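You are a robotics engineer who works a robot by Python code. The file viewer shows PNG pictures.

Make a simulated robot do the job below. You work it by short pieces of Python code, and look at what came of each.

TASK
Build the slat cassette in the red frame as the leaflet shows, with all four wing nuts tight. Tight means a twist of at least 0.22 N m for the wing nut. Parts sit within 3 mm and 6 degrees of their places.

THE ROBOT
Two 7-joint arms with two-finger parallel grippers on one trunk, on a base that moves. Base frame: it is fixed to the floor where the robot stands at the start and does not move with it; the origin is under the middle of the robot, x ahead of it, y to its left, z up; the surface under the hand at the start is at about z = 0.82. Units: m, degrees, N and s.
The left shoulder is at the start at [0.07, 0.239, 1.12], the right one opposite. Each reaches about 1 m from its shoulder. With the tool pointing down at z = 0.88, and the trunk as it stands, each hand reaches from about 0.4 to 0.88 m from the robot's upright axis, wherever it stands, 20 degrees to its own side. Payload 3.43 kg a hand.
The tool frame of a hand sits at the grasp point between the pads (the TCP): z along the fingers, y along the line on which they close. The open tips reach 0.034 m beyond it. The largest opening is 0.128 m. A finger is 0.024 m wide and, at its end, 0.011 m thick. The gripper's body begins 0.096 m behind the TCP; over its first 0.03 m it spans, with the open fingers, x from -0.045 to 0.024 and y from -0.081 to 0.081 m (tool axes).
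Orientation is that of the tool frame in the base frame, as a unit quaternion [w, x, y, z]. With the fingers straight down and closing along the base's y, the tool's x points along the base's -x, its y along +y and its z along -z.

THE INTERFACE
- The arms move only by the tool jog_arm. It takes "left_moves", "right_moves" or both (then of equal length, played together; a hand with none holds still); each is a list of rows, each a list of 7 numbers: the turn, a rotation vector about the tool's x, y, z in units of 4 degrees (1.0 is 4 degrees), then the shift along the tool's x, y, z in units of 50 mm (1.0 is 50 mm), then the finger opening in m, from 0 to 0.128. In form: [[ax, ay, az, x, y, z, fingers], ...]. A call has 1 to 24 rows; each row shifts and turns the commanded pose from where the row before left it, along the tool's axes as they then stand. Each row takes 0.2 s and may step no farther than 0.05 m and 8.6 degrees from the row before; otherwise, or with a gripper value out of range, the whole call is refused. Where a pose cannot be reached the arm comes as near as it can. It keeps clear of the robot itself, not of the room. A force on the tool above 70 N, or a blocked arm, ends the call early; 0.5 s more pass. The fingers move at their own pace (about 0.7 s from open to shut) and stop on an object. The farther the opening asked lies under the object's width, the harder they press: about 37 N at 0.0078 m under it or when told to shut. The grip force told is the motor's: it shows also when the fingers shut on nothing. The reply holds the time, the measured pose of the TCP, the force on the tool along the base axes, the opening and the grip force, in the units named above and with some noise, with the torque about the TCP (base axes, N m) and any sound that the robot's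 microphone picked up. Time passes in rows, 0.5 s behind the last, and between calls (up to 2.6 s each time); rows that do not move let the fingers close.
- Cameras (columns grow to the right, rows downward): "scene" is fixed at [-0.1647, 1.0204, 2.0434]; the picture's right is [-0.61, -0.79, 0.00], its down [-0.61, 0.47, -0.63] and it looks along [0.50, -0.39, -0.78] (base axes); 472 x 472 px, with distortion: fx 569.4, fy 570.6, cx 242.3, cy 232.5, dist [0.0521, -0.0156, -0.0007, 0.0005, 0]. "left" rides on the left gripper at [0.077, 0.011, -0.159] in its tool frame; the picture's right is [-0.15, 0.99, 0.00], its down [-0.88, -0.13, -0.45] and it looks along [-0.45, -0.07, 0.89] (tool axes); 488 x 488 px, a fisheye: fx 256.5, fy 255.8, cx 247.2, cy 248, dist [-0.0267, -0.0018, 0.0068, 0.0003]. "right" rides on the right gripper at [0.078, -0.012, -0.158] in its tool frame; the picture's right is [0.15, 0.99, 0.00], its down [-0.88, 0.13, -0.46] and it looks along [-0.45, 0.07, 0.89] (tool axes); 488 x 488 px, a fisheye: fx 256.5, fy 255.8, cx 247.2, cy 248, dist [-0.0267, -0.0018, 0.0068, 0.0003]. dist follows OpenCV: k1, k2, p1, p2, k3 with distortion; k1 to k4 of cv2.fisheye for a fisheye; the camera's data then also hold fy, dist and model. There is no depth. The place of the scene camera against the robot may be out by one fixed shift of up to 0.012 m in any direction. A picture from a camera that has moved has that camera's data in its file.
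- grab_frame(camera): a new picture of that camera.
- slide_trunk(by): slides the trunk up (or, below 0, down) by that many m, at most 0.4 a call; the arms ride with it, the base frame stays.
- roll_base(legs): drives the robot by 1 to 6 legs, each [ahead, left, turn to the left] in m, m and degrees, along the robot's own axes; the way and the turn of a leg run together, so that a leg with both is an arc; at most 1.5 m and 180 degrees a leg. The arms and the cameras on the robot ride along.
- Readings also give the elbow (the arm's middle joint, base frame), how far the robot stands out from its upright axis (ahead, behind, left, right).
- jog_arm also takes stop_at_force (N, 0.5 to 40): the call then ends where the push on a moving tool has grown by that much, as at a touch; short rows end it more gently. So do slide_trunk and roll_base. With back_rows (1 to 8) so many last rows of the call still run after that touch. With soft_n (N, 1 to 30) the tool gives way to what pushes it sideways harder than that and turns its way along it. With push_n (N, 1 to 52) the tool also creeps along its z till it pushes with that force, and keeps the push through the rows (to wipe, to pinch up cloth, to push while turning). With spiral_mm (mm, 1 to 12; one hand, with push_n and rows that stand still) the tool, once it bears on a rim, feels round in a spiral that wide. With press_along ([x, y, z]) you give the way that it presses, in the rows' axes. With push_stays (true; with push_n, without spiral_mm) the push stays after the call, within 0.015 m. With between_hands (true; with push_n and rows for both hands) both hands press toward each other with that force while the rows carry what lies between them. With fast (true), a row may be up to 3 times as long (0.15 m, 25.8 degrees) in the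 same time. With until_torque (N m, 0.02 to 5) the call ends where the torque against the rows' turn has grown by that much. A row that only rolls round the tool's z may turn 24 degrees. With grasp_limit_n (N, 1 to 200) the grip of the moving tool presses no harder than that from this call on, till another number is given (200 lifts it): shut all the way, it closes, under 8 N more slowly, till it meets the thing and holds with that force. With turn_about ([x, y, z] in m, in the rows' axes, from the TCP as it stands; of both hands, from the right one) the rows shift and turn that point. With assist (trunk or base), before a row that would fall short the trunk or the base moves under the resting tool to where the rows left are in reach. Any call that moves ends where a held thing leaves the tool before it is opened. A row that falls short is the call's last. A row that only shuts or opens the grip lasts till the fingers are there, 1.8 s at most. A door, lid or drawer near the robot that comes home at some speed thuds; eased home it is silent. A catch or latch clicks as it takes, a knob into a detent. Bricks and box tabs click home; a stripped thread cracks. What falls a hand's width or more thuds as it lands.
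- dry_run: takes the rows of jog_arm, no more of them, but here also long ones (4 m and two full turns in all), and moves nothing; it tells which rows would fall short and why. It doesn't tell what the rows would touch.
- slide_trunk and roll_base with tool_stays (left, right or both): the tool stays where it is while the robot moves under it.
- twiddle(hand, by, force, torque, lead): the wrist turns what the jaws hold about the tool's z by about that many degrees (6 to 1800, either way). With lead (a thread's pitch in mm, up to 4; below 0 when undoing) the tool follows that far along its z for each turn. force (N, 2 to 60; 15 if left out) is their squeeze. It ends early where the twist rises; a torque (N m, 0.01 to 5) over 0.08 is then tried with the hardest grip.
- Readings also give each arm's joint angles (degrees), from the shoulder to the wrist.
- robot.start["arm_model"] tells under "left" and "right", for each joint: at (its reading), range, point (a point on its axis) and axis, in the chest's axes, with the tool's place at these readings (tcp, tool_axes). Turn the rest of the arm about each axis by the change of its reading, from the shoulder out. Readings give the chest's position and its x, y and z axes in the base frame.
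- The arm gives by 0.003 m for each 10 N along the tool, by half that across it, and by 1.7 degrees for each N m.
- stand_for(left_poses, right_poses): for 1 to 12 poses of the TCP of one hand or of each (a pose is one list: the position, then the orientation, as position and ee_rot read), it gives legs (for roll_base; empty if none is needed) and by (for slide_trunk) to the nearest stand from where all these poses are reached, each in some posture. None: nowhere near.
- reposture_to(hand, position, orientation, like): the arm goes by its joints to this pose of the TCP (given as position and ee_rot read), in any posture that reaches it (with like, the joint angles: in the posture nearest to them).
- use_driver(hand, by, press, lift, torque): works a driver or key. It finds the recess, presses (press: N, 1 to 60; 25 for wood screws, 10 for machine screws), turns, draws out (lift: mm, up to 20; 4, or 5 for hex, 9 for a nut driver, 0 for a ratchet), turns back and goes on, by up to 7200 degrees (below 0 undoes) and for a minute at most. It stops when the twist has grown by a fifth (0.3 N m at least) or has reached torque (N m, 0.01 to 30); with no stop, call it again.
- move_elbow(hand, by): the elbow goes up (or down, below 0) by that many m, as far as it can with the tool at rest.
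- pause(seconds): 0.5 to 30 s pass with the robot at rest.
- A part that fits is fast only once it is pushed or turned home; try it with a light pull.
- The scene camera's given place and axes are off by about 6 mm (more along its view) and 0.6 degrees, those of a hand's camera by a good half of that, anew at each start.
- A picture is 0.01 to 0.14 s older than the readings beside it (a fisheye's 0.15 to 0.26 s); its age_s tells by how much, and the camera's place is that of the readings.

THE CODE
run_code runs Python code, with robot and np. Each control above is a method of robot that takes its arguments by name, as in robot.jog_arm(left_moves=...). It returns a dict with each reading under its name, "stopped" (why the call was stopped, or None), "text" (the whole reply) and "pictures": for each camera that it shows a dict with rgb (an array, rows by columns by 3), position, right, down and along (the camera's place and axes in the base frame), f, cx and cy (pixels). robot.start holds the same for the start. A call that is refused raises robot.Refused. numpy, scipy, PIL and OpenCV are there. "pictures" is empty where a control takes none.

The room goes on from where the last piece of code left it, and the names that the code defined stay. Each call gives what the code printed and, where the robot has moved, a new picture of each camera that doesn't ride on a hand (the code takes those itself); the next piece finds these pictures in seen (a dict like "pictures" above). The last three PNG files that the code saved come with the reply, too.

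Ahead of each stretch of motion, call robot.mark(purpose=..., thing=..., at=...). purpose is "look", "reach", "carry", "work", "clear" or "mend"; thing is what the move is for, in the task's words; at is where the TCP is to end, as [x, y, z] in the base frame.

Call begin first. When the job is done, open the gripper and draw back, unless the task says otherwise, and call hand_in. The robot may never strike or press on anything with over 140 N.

Request:
begin()

```text
The code runs in /workdir/runs/start0.
time: 0.0
left_position: [0.4273, 0.5382, 1.1518]
left_ee_rot: [0.0, 0.001, 1.0, 0.0]
left_force: [-0.2, -0.2, 0.1]
left_wrist_torque: [0.01, -0.01, 0.03]
left_finger_gap: 0.1279
left_grip_force: 0.1
left_joint angles: [0.8, 118.8, 14.2, 102.6, 121.5, -96.6, 18.0]
left_elbow: [0.0994, 0.6087, 1.336]
right_position: [0.4352, 0.0742, 1.1321]
right_ee_rot: [-0.001, 0.0, 1.0, -0.001]
right_force: [-0.2, 0.0, 0.1]
right_wrist_torque: [-0.02, 0.01, 0.02]
right_finger_gap: 0.128
right_grip_force: 0.1
right_joint angles: [101.0, 2.0, -61.5, 101.7, -72.0, 115.1, -73.4]
right_elbow: [0.4876, -0.2273, 1.2171]
trunk travel left (down, up): [-0.6, 0.34]
robot x, y, heading: [-0.0012, 0.0017, 0.1]
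stands out: [0.564, 0.299, 0.696, 0.311]
chest position: [0.0038, 0.0021, 1.1196]
chest axes: [[1.0, 0.0, -0.0032], [0.0, 1.0, -0.0022], [0.0032, 0.0022, 1.0]]
at 0 s; pictures: scene
```

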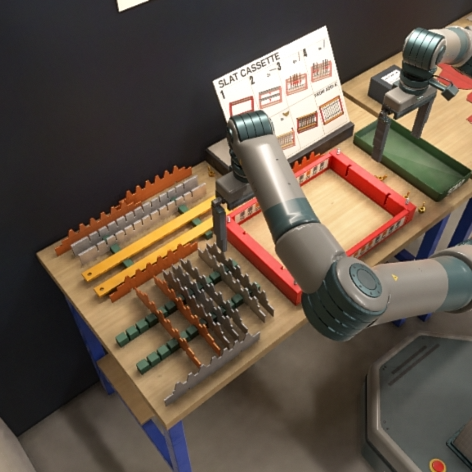

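```python
from PIL import Image
import cv2, json
print(robot.start.keys())
for k,v in robot.start.items():
    if k not in('pictures','text'): print(k, v)
def save(p,name,scale=2):
    im=Image.fromarray(p['rgb'].astype(np.uint8))
    im=im.resize((int(im.width*scale),int(im.height*scale)),Image.LANCZOS); im.save(name)
P={}
for c in ['scene','left','right']:
    r=robot.grab_frame(camera=c)
    p=r['pictures'][c]; P[c]=p
    print(c,{k:v for k,v in p.items() if k!='rgb'})
    save(p,c+'.png',2.2)
```

```text
dict_keys(['stopped', 'text', 'time', 'left_position', 'left_ee_rot', 'left_force', 'left_wrist_torque', 'left_finger_gap', 'left_grip_force', 'left_joint angles', 'left_elbow', 'right_position', 'right_ee_rot', 'right_force', 'right_wrist_torque', 'right_finger_gap', 'right_grip_force', 'right_joint angles', 'right_elbow', 'trunk travel left (down, up)', 'robot x, y, heading', 'stands out', 'chest position', 'chest axes', 'pictures', 'arm_model'])
stopped None
time 0.0
left_position [0.4273, 0.5382, 1.1518]
left_ee_rot [0.0, 0.001, 1.0, 0.0]
left_force [-0.2, -0.2, 0.1]
left_wrist_torque [0.01, -0.01, 0.03]
left_finger_gap 0.1279
left_grip_force 0.1
left_joint angles [0.8, 118.8, 14.2, 102.6, 121.5, -96.6, 18.0]
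left_elbow [0.0994, 0.6087, 1.336]
right_position [0.4352, 0.0742, 1.1321]
right_ee_rot [-0.001, 0.0, 1.0, -0.001]
right_force [-0.2, 0.0, 0.1]
right_wrist_torque [-0.02, 0.01, 0.02]
right_finger_gap 0.128
right_grip_force 0.1
right_joint angles [101.0, 2.0, -61.5, 101.7, -72.0, 115.1, -73.4]
right_elbow [0.4876, -0.2273, 1.2171]
trunk travel left (down, up) [-0.6, 0.34]
robot x, y, heading [-0.0012, 0.0017, 0.1]
stands out [0.564, 0.299, 0.696, 0.311]
chest position [0.0038, 0.0021, 1.1196]
chest axes [[1.0, 0.0, -0.0032], [0.0, 1.0, -0.0022], [0.0032, 0.0022, 1.0]]
arm_model {'left': {'at': [0.8, 118.83, 14.18, 102.59, 121.48, -96.64, 17.95], 'range': [[-66.0, 170.0], [-23.0, 147.0], [-147.0, 147.0], [2.0, 144.0], [-164.0, 164.0], [-115.0, 115.0], [-172.0, 172.0]], 'point': [[0.0664, 0.1608, 0.0009], [0.0664, 0.237, 0.0011], [0.0654, 0.3494, 0.0633], [0.0944, 0.608, 0.216], [0.2028, 0.602, 0.246], [0.4189, 0.5318, 0.2734], [0.4192, 0.532, 0.2184]], 'axis': [[0.0, -1.0, -0.0022], [0.9999, 0.0, 0.0171], [0.0082, -0.875, -0.484], [0.2594, 0.4693, -0.844], [-0.9443, 0.3065, -0.1198], [-0.3082, -0.9513, -0.005], [-0.0055, -0.0035, 1.0]], 'slides': [False, False, False, False, False, False, False], 'tcp': [0.4202, 0.5326, 0.0374], 'tool_axes': [[-1.0, 0.0, -0.0055], [0.0, 1.0, 0.0035], [0.0055, 0.0035, -1.0]]}, 'right': {'at': [100.96, 1.95, -61.54, 101.73, -71.98, 115.12, -73.4], 'range': [[-66.0, 170.0], [-23.0, 147.0], [-147.0, 147.0], [2.0, 144.0], [-164.0, 164.0], [-115.0, 115.0], [-172.0, 172.0]], 'point': [[0.0664, -0.1658, 0.0002], [0.0664, -0.2419, 0.0], [0.1925, -0.2463, 0.0249], [0.4845, -0.228, 0.0983], [0.4873, -0.13, 0.1535], [0.4276, 0.0683, 0.251], [0.4279, 0.0685, 0.196]], 'axis': [[0.0, -1.0, -0.0022], [0.1933, 0.0022, -0.9811], [0.9806, -0.0345, 0.1931], [-0.1858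, -0.4782, 0.8584], [-0.2608, 0.8662, 0.4262], [-0.9584, -0.2855, -0.0062], [0.0054, 0.0035, -1.0]], 'slides': [False, False, False, False, False, False, False], 'tcp': [0.4289, 0.0691, 0.015], 'tool_axes': [[-1.0, 0.0002, -0.0054], [0.0002, 1.0, 0.0035], [0.0054, 0.0035, -1.0]]}}
scene {'position': array([-0.1647,  1.0204,  2.0434]), 'right': array([-0.6105, -0.792 ,  0.    ]), 'down': array([-0.6138,  0.4732, -0.6319]), 'along': array([ 0.5005, -0.3858, -0.775 ]), 'f': 569.4, 'cx': 242.3, 'cy': 232.5, 'fy': 570.6, 'dist': array([ 0.0521, -0.0156, -0.0007,  0.0005,  0.    ]), 'model': 'radial', 'age_s': 0.031}
left {'position': array([0.3497, 0.5485, 1.3101]), 'right': array([ 1.454e-01,  9.893e-01, -3.000e-04]), 'down': array([ 0.8813, -0.1294,  0.4545]), 'along': array([ 0.4495, -0.0664, -0.8908]), 'f': 256.5, 'cx': 247.2, 'cy': 248.0, 'fy': 255.8, 'dist': array([-0.0267, -0.0018,  0.0068,  0.0003]), 'model': 'fisheye', 'age_s': 0.178}
right {'position': array([0.3592, 0.062 , 1.2888]), 'right': array([-0.1455,  0.9894, -0.0018]), 'down': array([0.8807, 0.1303, 0.4554]), 'along': array([ 0.4507,  0.0647, -0.8903]), 'f': 256.5, 'cx': 247.2, 'cy': 248.0, 'fy': 255.8, 'dist': array([-0.0267, -0.0018,  0.0068,  0.0003]), 'model': 'fisheye', 'age_s': 0.181}
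at 0 s; pictures: scene.png, left.png, right.png
```

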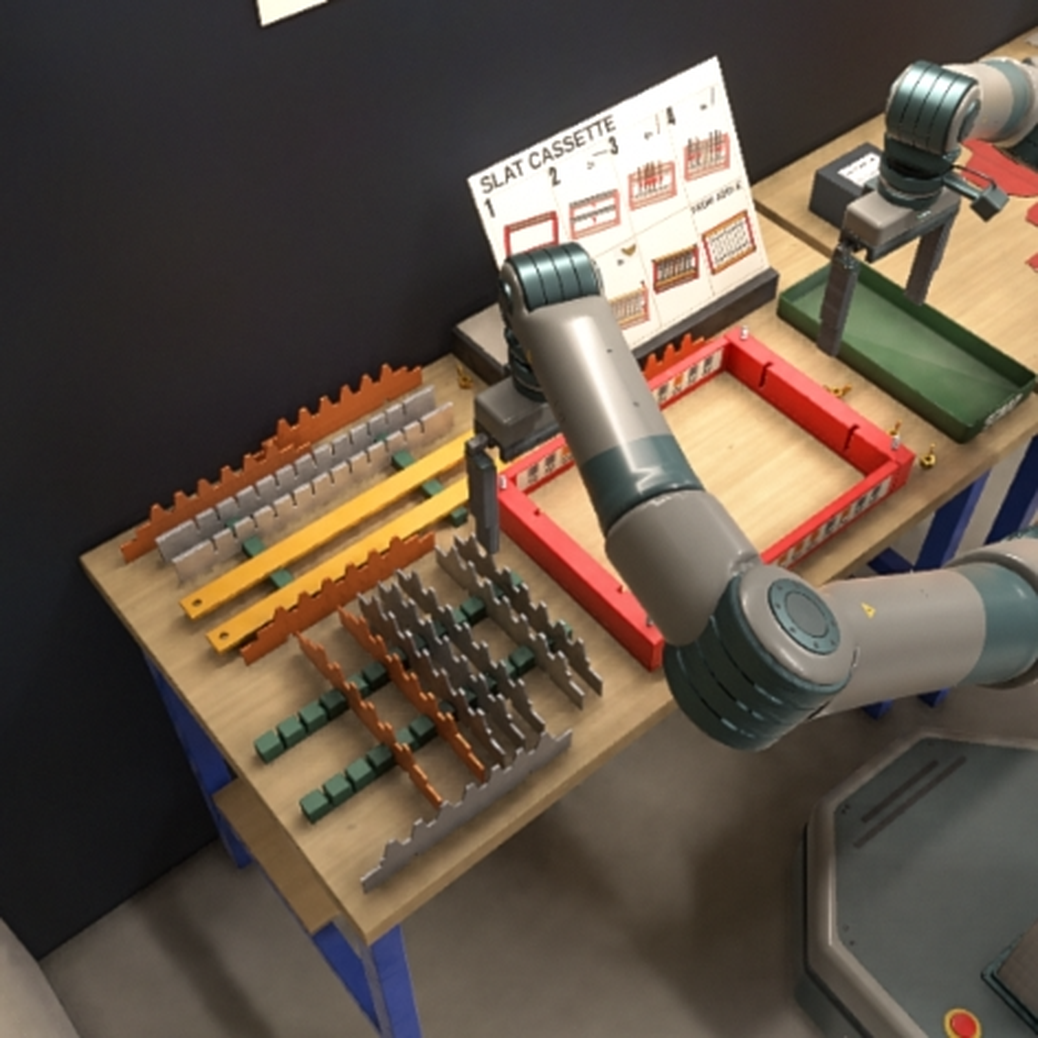

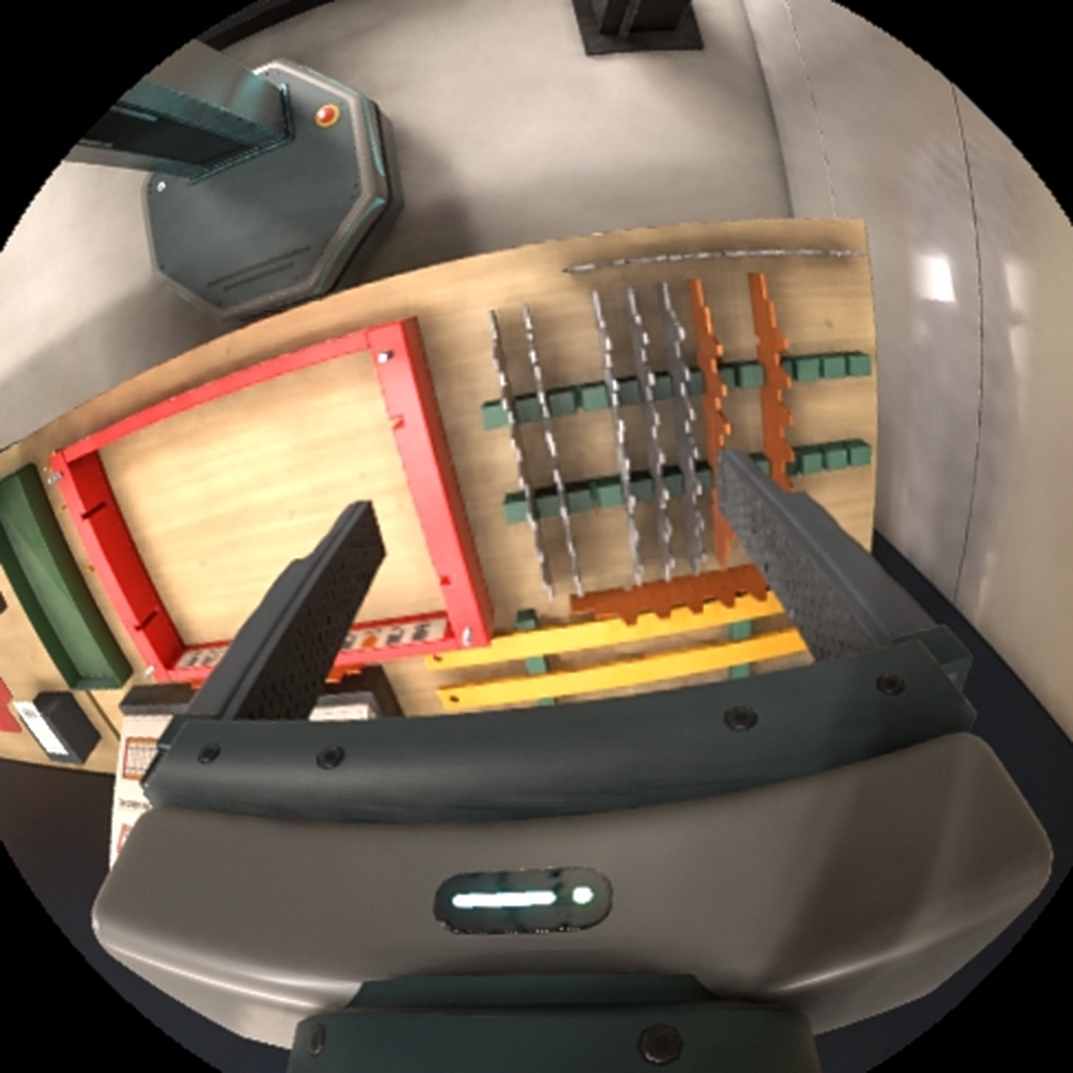

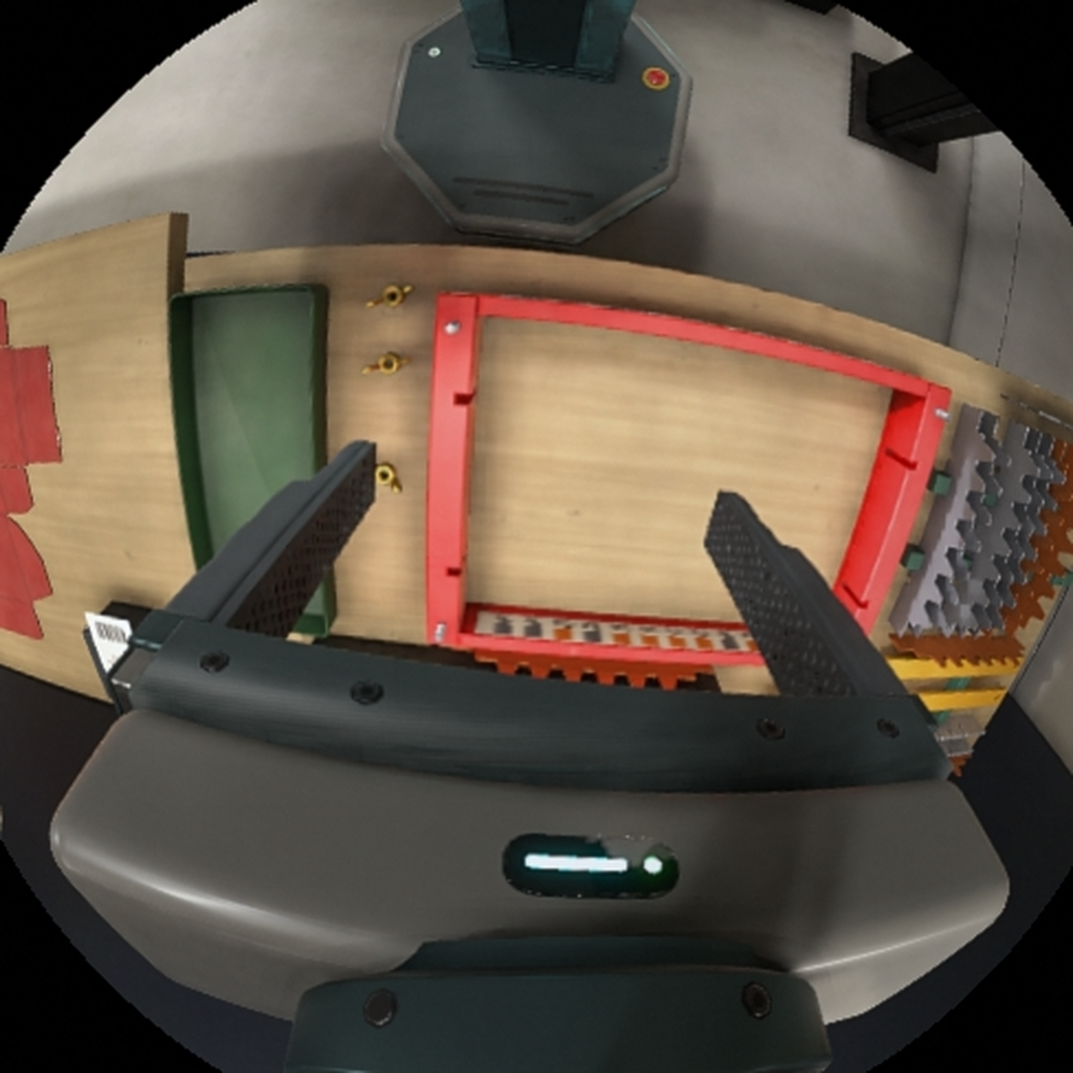

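```python
from scipy.spatial.transform import Rotation as Rot
def grab(c,n=1):
    ps=[robot.grab_frame(camera=c)['pictures'][c] for _ in range(n)]
    p=dict(ps[-1]); p['rgb']=np.mean([q['rgb'].astype(np.float32) for q in ps],0)
    for k in ['position','right','down','along']: p[k]=np.mean([q[k] for q in ps],0)
    return p
def crop(p,box,name,scale=6):
    im=Image.fromarray(np.clip(p['rgb'],0,255).astype(np.uint8)).crop(box)
    im=im.resize((int(im.width*scale),int(im.height*scale)),Image.BICUBIC); im.save(name)
def proj(p,X):
    X=np.atleast_2d(np.array(X,float)); d=X-p['position']
    x=d@p['right']; y=d@p['down']; z=d@p['along']
    k=p['dist']
    if p['model']=='fisheye':
        r=np.hypot(x,y); th=np.arctan2(r,z); td=th*(1+k[0]*th**2+k[1]*th**4+k[2]*th**6+k[3]*th**8)
        s=td/np.maximum(r,1e-12); u=x*s; v=y*s
    else:
        a=x/z;b=y/z;r2=a*a+b*b; g=1+k[0]*r2+k[1]*r2**2+k[4]*r2**3
        u=a*g+2*k[2]*a*b+k[3]*(r2+2*a*a); v=b*g+k[2]*(r2+2*b*b)+2*k[3]*a*b
    return np.stack([u*p['f']+p['cx'],v*p['fy']+p['cy']],-1)
def ray(p,uv):
    uv=np.atleast_2d(np.array(uv,float)); u=(uv[:,0]-p['cx'])/p['f']; v=(uv[:,1]-p['cy'])/p['fy']; k=p['dist']
    if p['model']=='fisheye':
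        td=np.hypot(u,v); th=td.copy()
        for _ in range(20): th=td/(1+k[0]*th**2+k[1]*th**4+k[2]*th**6+k[3]*th**8)
        s=np.sin(th)/np.maximum(td,1e-12); x=u*s;y=v*s;z=np.cos(th)
    else:
        a=u.copy();b=v.copy()
        for _ in range(20):
            r2=a*a+b*b; g=1+k[0]*r2+k[1]*r2**2+k[4]*r2**3
            a=(u-2*k[2]*a*b-k[3]*(r2+2*a*a))/g; b=(v-k[2]*(r2+2*b*b)-2*k[3]*a*b)/g
        x,y,z=a,b,np.ones_like(a)
    d=np.outer(x,p['right'])+np.outer(y,p['down'])+np.outer(z,p['along'])
    return d/np.linalg.norm(d,axis=1,keepdims=True)
def onz(p,uv,z):
    d=ray(p,uv); t=(z-p['position'][2])/d[:,2]; return p['position']+d*t[:,None]
def tri(obs):
    A=np.zeros((3,3));b=np.zeros(3)
    for p,uv in obs:
        d=ray(p,uv)[0]; M=np.eye(3)-np.outer(d,d); A+=M;b+=M@p['position']
    X=np.linalg.solve(A,b); return X,[np.round(proj(p,X)[0]-uv,2) for p,uv in obs]
def plane(p,O,U,V,w,h,res):
    # image with column along U, row along V
    a,b=np.meshgrid(np.arange(int(w/res))*res,np.arange(int(h/res))*res)
    X=np.array(O)+a.reshape(-1,1)*np.array(U)+b.reshape(-1,1)*np.array(V)
    uv=proj(p,X).astype(np.float32).reshape(a.shape+(2,))
    return cv2.remap(p['rgb'].astype(np.float32),uv[...,0],uv[...,1],cv2.INTER_CUBIC)
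def ortho(p,x0,x1,y0,y1,z,res,name=None,grid=0.05):
    im=np.clip(plane(p,[x1,y1,z],[0,-1,0],[-1,0,0],y1-y0,x1-x0,res),0,255).astype(np.uint8).copy()
    if grid:
        for y in np.arange(np.ceil(y0/grid)*grid,y1,grid):
            c=int(round((y1-y)/res)); cv2.line(im,(c,0),(c,10),(0,255,255),1); cv2.putText(im,'%.3f'%y,(c-18,22),0,0.4,(0,255,255),1)
            for x in np.arange(np.ceil(x0/grid)*grid,x1,grid):
                cv2.drawMarker(im,(c,int(round((x1-x)/res))),(0,255,255),cv2.MARKER_CROSS,5,1)
        for x in np.arange(np.ceil(x0/grid)*grid,x1,grid):
            r=int(round((x1-x)/res)); cv2.putText(im,'%.3f'%x,(0,r+4),0,0.4,(0,255,255),1)
    if name: Image.fromarray(im).save(name)
    return im
S0=grab('scene',12); L0=grab('left',8); R0=grab('right',8)
crop(S0,(200,15,360,175),'a.png',7)
crop(S0,(30,150,290,420),'b.png',4.5)
crop(S0,(200,130,472,330),'c.png',4.5)
```

```text
at 0 s; pictures: a.png, b.png, c.png
```

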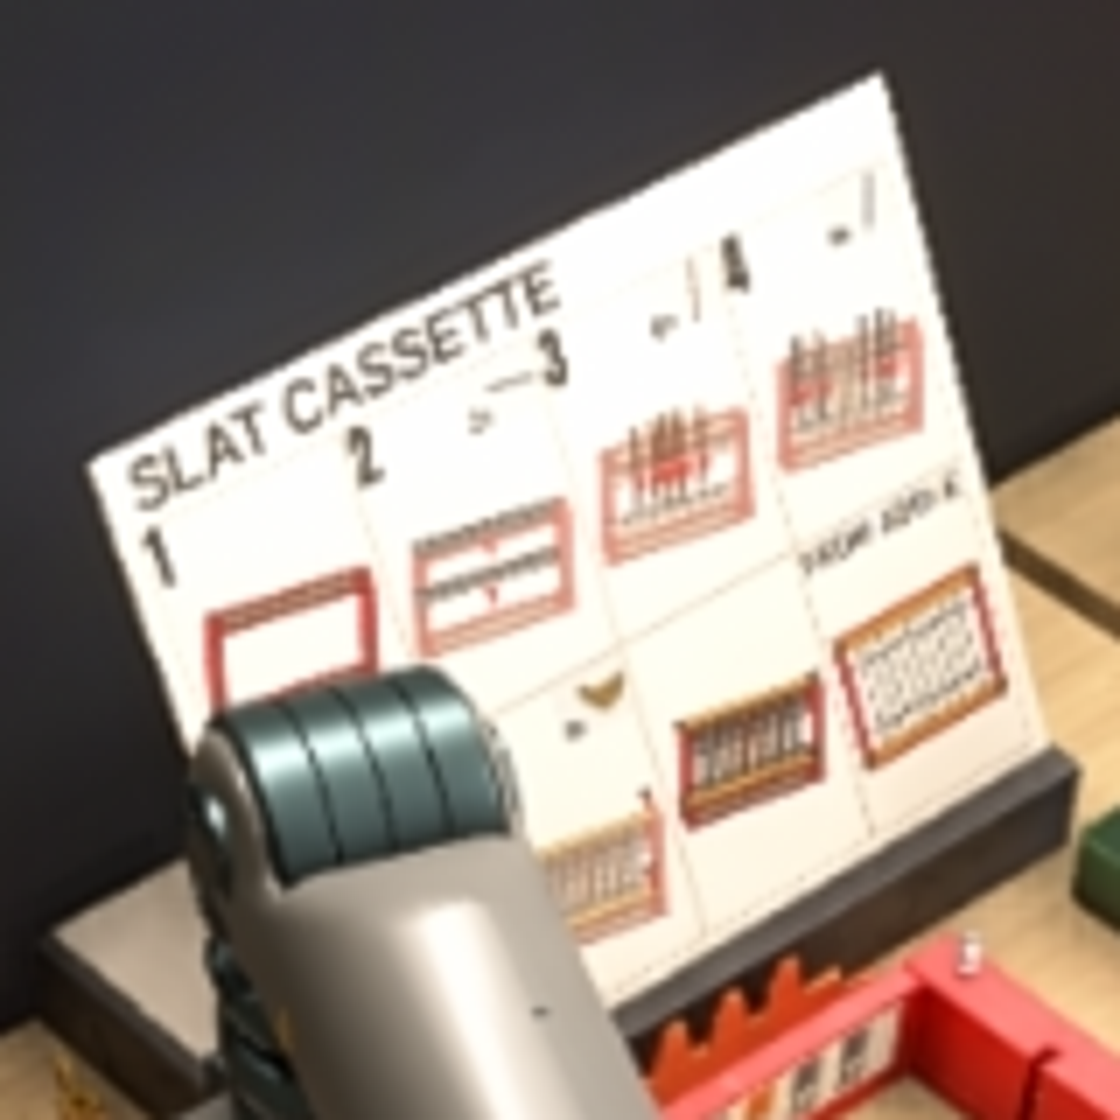

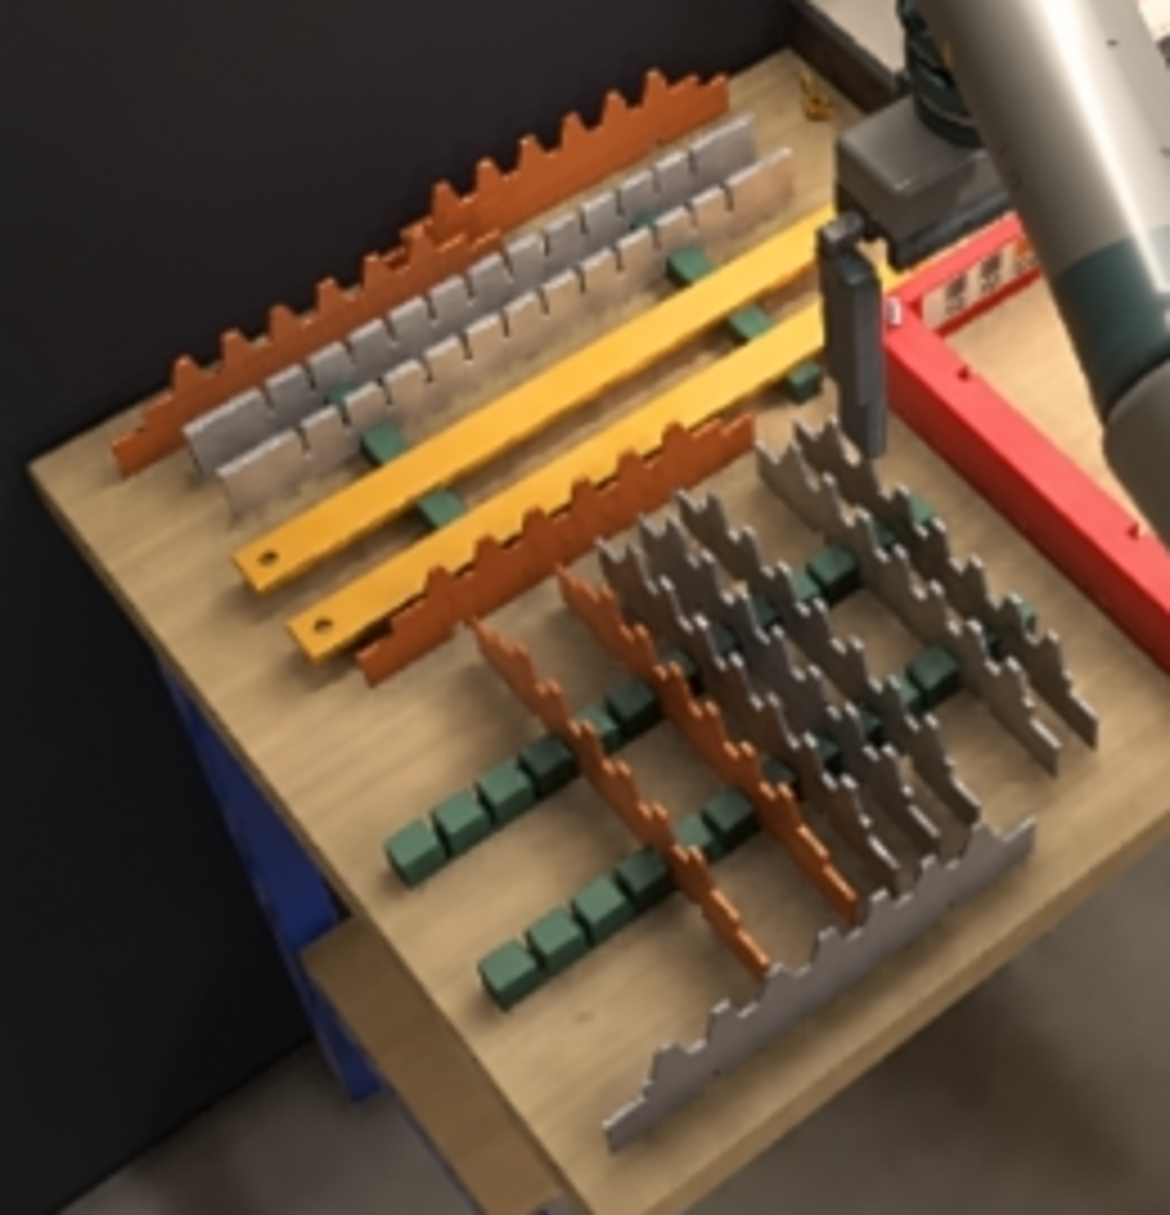

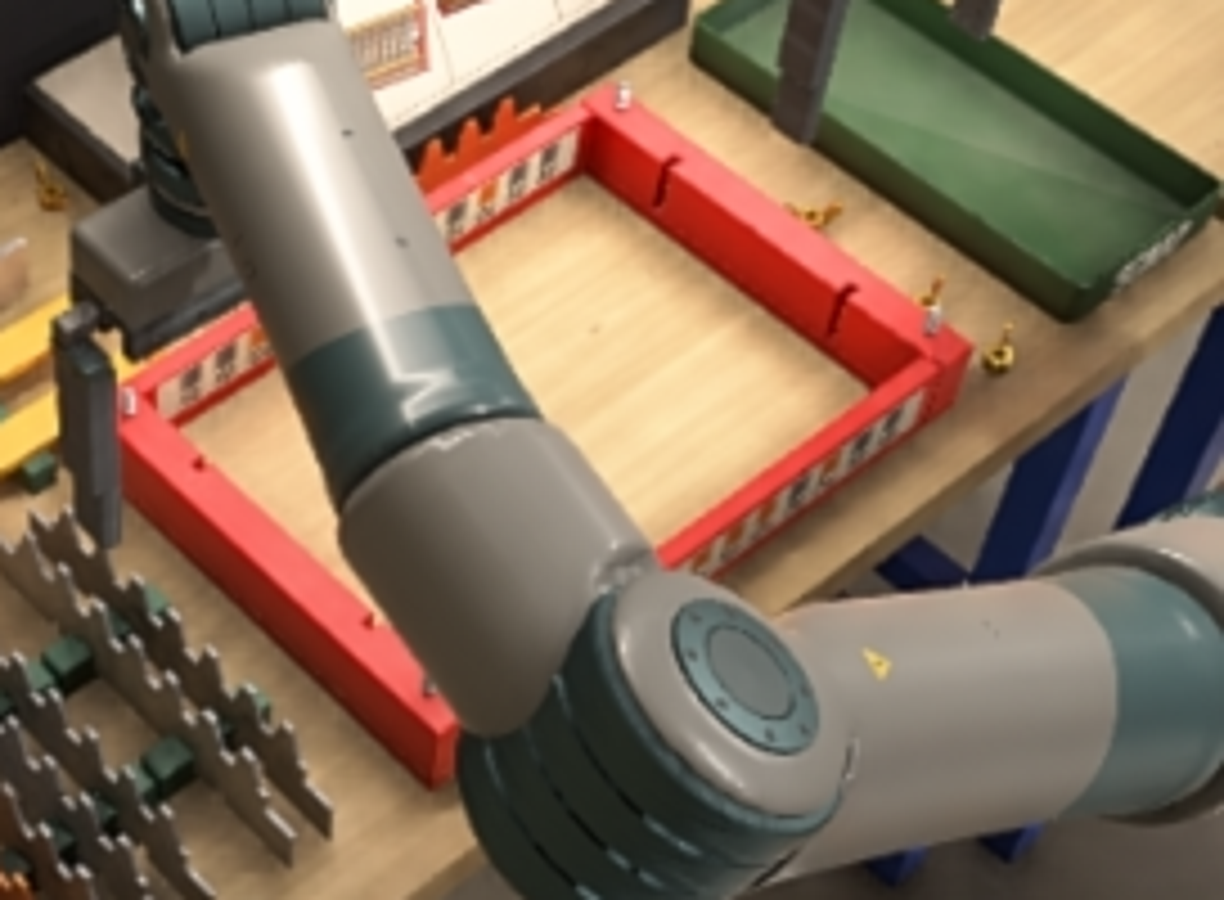

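```python
ortho(S0,0.25,0.95,-0.2,0.95,0.82,0.001,'a.png')
ortho(L0,0.25,0.95,-0.2,0.95,0.82,0.001,'b.png')
ortho(R0,0.25,0.95,-0.2,0.95,0.82,0.001,'c.png')
```

```text
at 0 s; pictures: a.png, b.png, c.png
```

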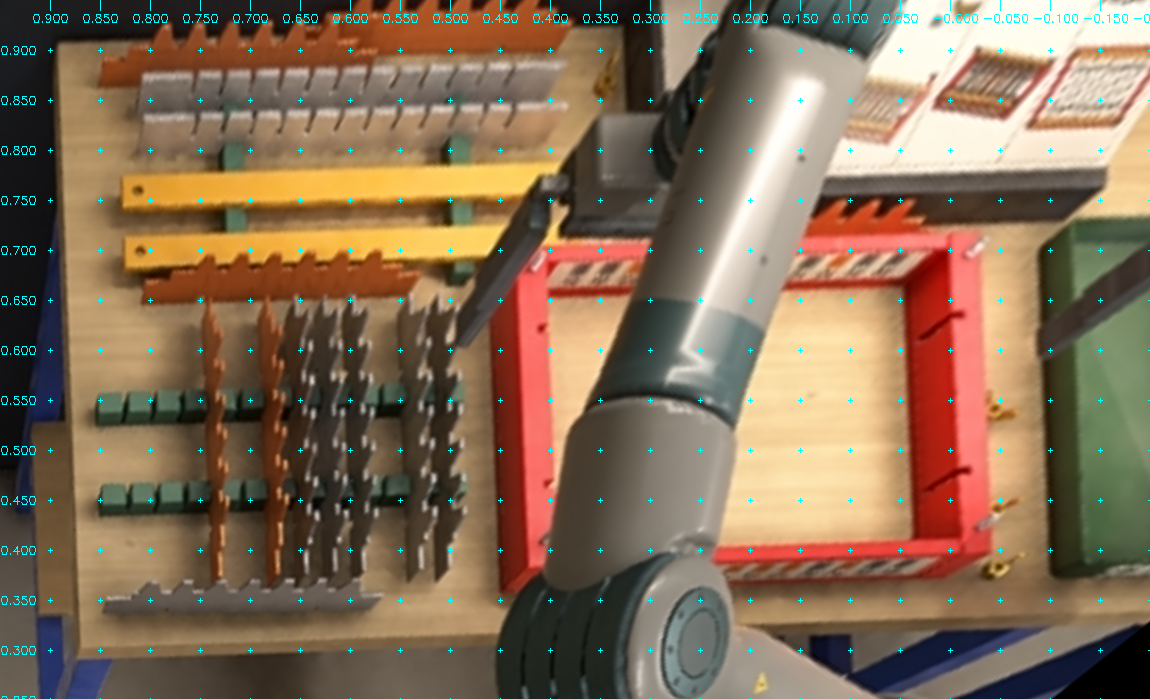

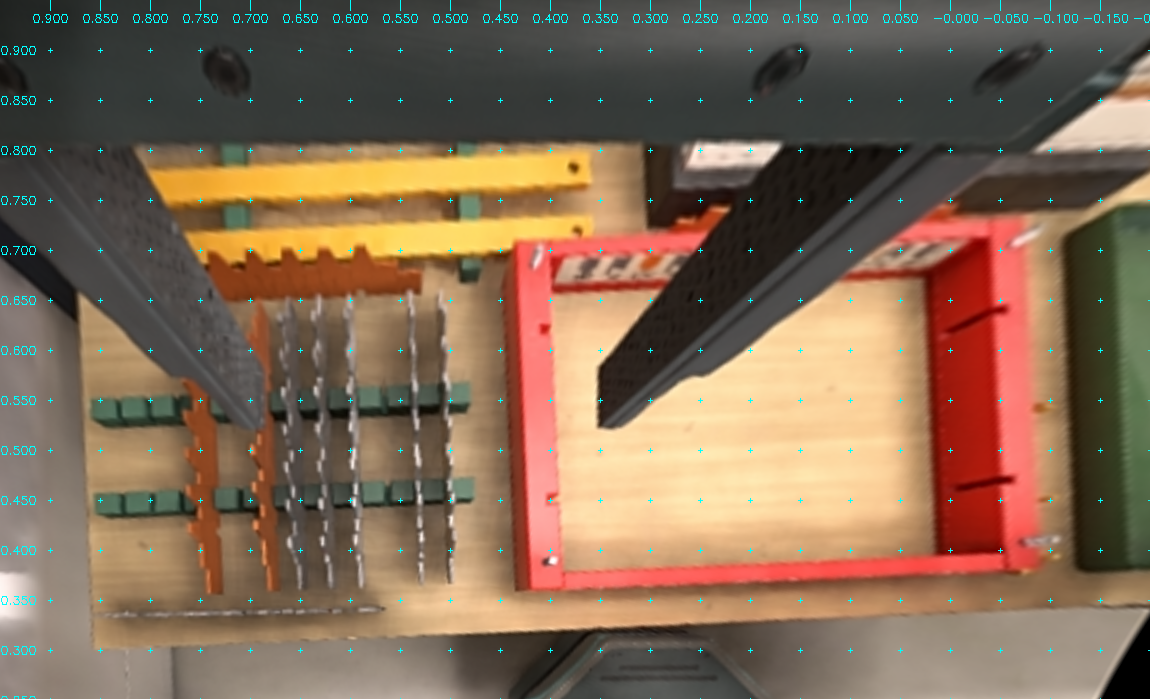

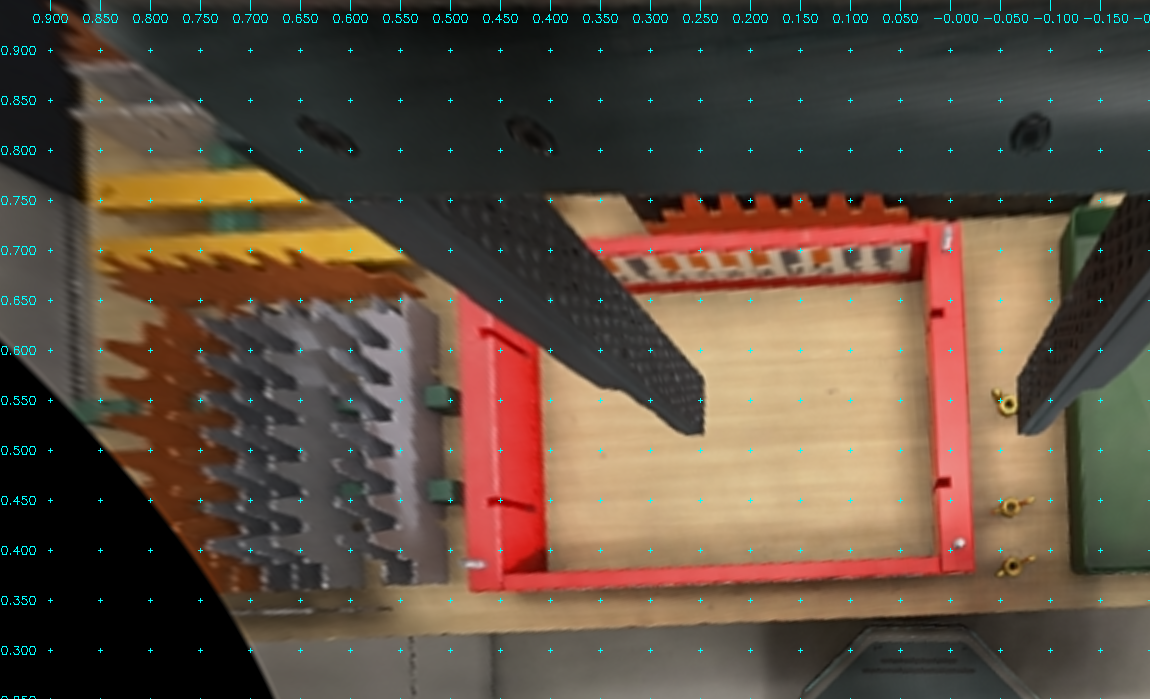

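```python
crop(L0,(0,130,260,400),'a.png',4.5)
crop(R0,(150,110,470,360),'b.png',4)
# leaflet corners in scene
TL=(200+85/7,15+463/7);TR=(200+882/7,15+70/7);BR=(200+1052/7,15+750/7)
for z in [0.85,0.86,0.87]:
    print(z,onz(S0,BR,z), onz(S0,(200+605/7,15+1015/7),z))
for z in [1.0,1.05,1.1,1.15]:
    print(z,onz(S0,[TL,TR],z))
```

```text
0.85 [[ 0.75485688 -0.12393517  0.85      ]] [[0.74753349 0.1494057  0.85      ]]
0.86 [[ 0.74715153 -0.1143463   0.86      ]] [[0.7398895  0.15670413 0.86      ]]
0.87 [[ 0.73944617 -0.10475744  0.87      ]] [[0.73224551 0.16400256 0.87      ]]
1.0 [[ 1.02759728  0.21567434  1.        ]
 [ 1.04218765 -0.2608346   1.        ]]
1.05 [[ 0.97046208  0.254237    1.05      ]
 [ 0.98435328 -0.1994375   1.05      ]]
1.1 [[ 0.91332689  0.29279967  1.1       ]
 [ 0.92651891 -0.13804041  1.1       ]]
1.15 [[ 0.85619169  0.33136233  1.15      ]
 [ 0.86868454 -0.07664331  1.15      ]]
at 0 s; pictures: a.png, b.png
```

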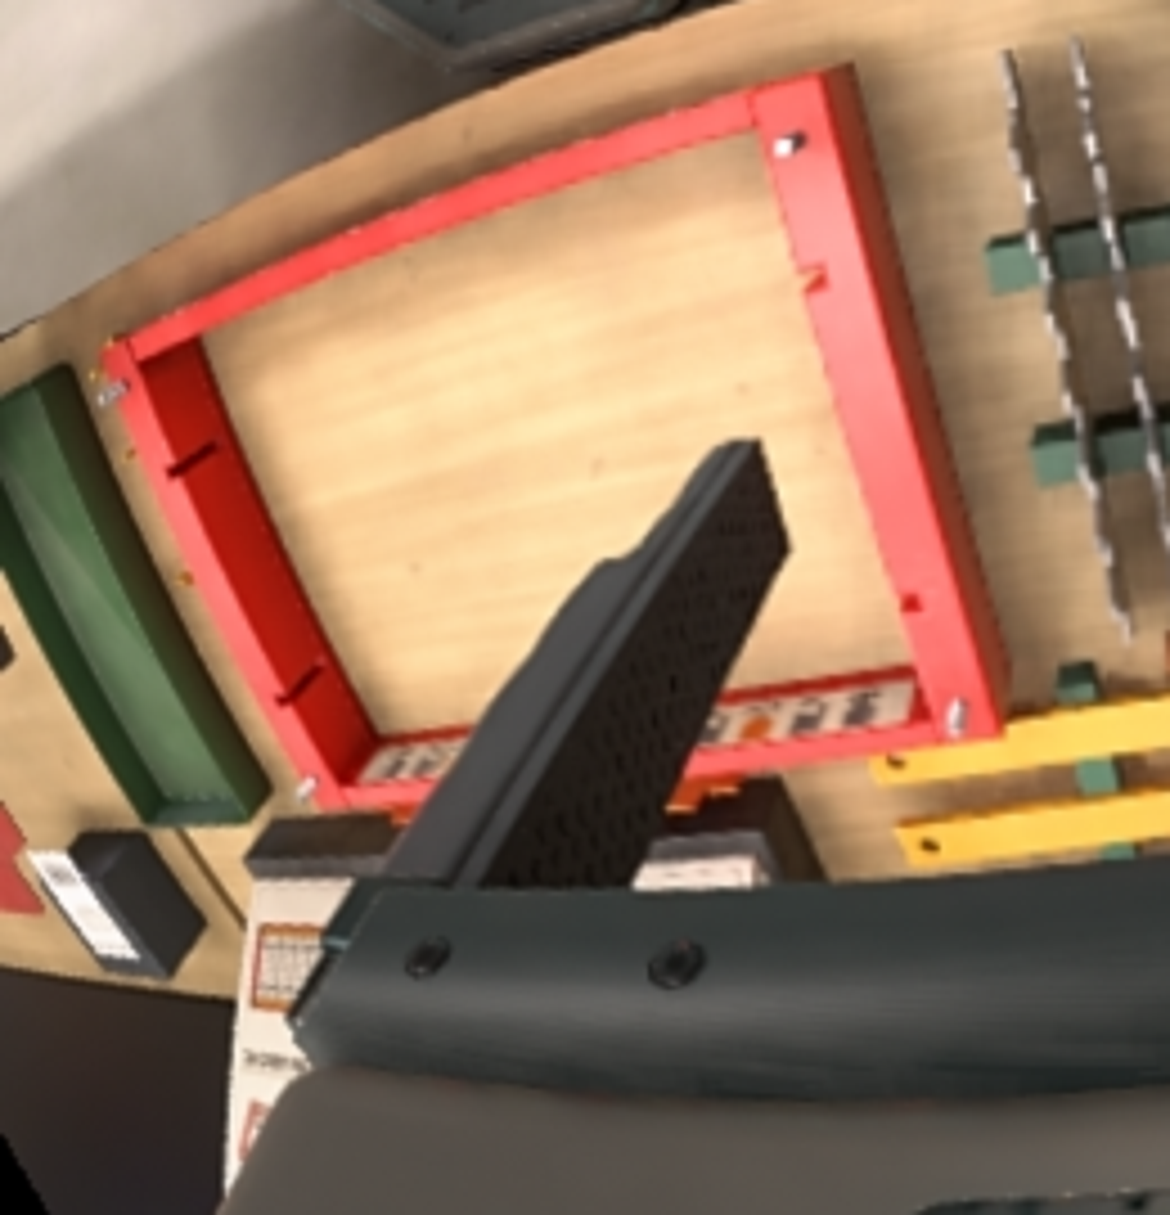

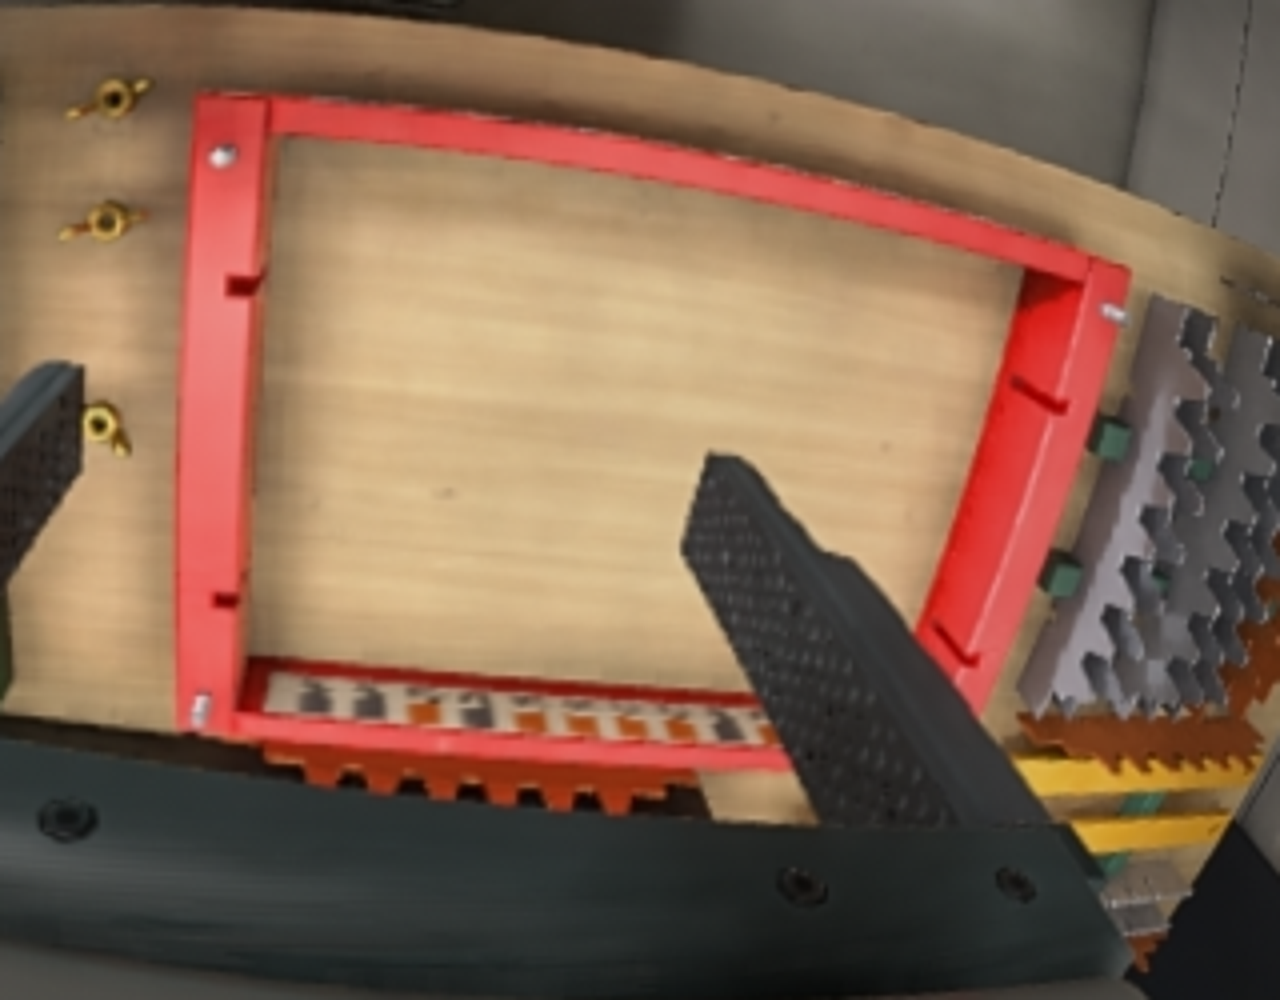

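```python
from scipy.spatial.transform import Slerp
ST=dict(robot.start)
def upd(r):
    global ST
    ST={**ST,**r}; return r
def q2R(q): return Rot.from_quat([q[1],q[2],q[3],q[0]])
def R2q(R):
    q=R.as_quat(); return [float(q[3]),float(q[0]),float(q[1]),float(q[2])]
def pose(h): return np.array(ST[h+'_position'],float),q2R(ST[h+'_ee_rot'])
RD=Rot.from_matrix(np.diag([-1.,1,-1]))
def ori(yaw=0,pitch=0,roll=0):
    # pitch>0: fingers lean toward the hand's own 'ahead' (away from camera side); yaw about base z
    return Rot.from_euler('z',yaw,degrees=True)*Rot.from_euler('y',-pitch,degrees=True)*Rot.from_euler('x',roll,degrees=True)*RD
def ypr(R):
    e=(R*RD.inv()).as_euler('ZYX',degrees=True); return np.round([e[0],-e[1],e[2]],2)
GR={'left':0.128,'right':0.128}
def dense(p0,R0_,g0,wps,rad=0.03):
    # wps: list of (pos,Rot or None,grip or None); corners rounded
    Ps=[np.array(p0,float)];Rs=[R0_];Gs=[g0]
    for w in wps:
        Ps.append(np.array(w[0],float)); Rs.append(w[1] if len(w)>1 and w[1] is not None else Rs[-1]); Gs.append(w[2] if len(w)>2 and w[2] is not None else Gs[-1])
    n=len(Ps)-1; L=[np.linalg.norm(Ps[i+1]-Ps[i]) for i in range(n)]
    s=np.linspace(0,n,n*200+1); P=np.stack([np.interp(s,range(n+1),np.array(Ps)[:,k]) for k in range(3)],1)
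    for i in range(1,n):
        r=min(rad,L[i-1]*0.5,L[i]*0.5)
        if r<1e-4: continue
        a=i-r/L[i-1]; b=i+r/L[i]; A=Ps[i]+(Ps[i-1]-Ps[i])*r/L[i-1]; B=Ps[i]+(Ps[i+1]-Ps[i])*r/L[i]
        m=(s>=a)&(s<=b); t=np.where(s[m]<i,(s[m]-a)/(i-a)*0.5,0.5+(s[m]-i)/(b-i)*0.5)[:,None]
        P[m]=(1-t)**2*A+2*t*(1-t)*Ps[i]+t**2*B
    R=Slerp(range(n+1),Rot.concatenate(Rs))(s); G=np.interp(s,range(n+1),Gs)
    return P,R,G
def plan(h,wps,step=0.04,ang=7.5,rad=0.03,n=None,start=None):
    p0,R0_=start if start is not None else pose(h)
    P,R,G=dense(p0,R0_,GR[h],wps,rad)
    dp=np.linalg.norm(np.diff(P,axis=0),axis=1); da=np.degrees((R[:-1].inv()*R[1:]).magnitude())
    c=np.concatenate([[0],np.cumsum(np.maximum(dp/step,da/ang)+1e-9)]); T=c[-1]
    N=max(1,int(np.ceil(T+(0.9 if T>2.5 else 0))))
    if n: N=max(N,n)
    w=np.ones(N)
    if N>=4: w[0]=0.6;w[-1]=0.5
    u=np.cumsum(w)/w.sum()*T
    idx=np.clip(np.searchsorted(c,u-1e-9),0,len(c)-1); idx[-1]=len(c)-1
    rows=[];p,Rr=p0,R0_
    for i in idx:
        rv=np.degrees((Rr.inv()*R[i]).as_rotvec())/4; sh=Rr.inv().apply(P[i]-p)/0.05
        rows.append([float(v) for v in [*rv,*sh,np.clip(G[i],0,0.128)]]); p,Rr=P[i],R[i]
    return rows
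def rep(h,r=None):
    p,R=pose(h)
    print(h,'t',ST['time'],'p',np.round(p,4),'ypr',ypr(R),'F',ST[h+'_force'],'T',ST[h+'_wrist_torque'],'gap',ST[h+'_finger_gap'],'gf',ST[h+'_grip_force'],'| stop:',ST.get('stopped'))
    if r is not None:
        ex=[l for l in r['text'].split('\n') if not any(l.startswith(k) for k in ('time','left_','right_','trunk','robot x','stands','chest'))]
        if ex: print('   ',ex)
def jog(h,rows,**kw):
    for i in range(0,len(rows),24):
        r=upd(robot.jog_arm(**{h+'_moves':rows[i:i+24]},**kw)); GR[h]=rows[i:i+24][-1][6]
        if r['stopped']: break
    rep(h,r); return r
def go(h,wps,step=0.04,ang=7.5,rad=0.03,n=None,**kw):
    return jog(h,plan(h,wps,step,ang,rad,n),**kw)
def dry(h,wps,start=None):
    rows=plan(h,wps,step=0.1,ang=20,start=start)
    r=robot.dry_run(**{h+'_moves':rows[:24]}); print(r['text']); return r
dry('right',[([0.73,0.10,1.12],ori(0,55))])
```

```text
every row is in reach
at 0 s; pictures: scene
```

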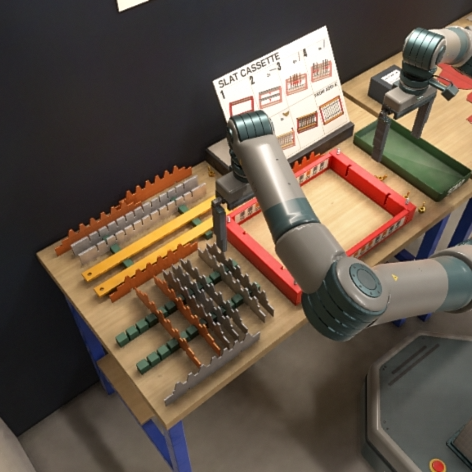

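```python
robot.mark(purpose='look',thing='leaflet',at=[0.72,0.11,1.095])
go('right',[([0.72,0.11,1.095],ori(0,55))])
R1=grab('right',10)
save(R1,'a.png',2.2)
up=np.array([0.5,0,0.866]); 
im=plane(R1,np.array([0.745,0.33,0.86])+up*0.32,[0.033,-1,0],-up,0.47,0.34,0.00035)
Image.fromarray(np.clip(im,0,255).astype(np.uint8)).save('b.png')
```

```text
right t 3.1 p [0.721  0.1083 1.0953] ypr [-0.27 55.03  0.27] F [-0.3, 0.5, 0.1] T [0.03, 0.03, -0.01] gap 0.128 gf 0.0 | stop: None
    ["right joints allow a turn about the tool's z of: [290.0, -100.0]"]
at 3 s; pictures: scene, a.png, b.png
```

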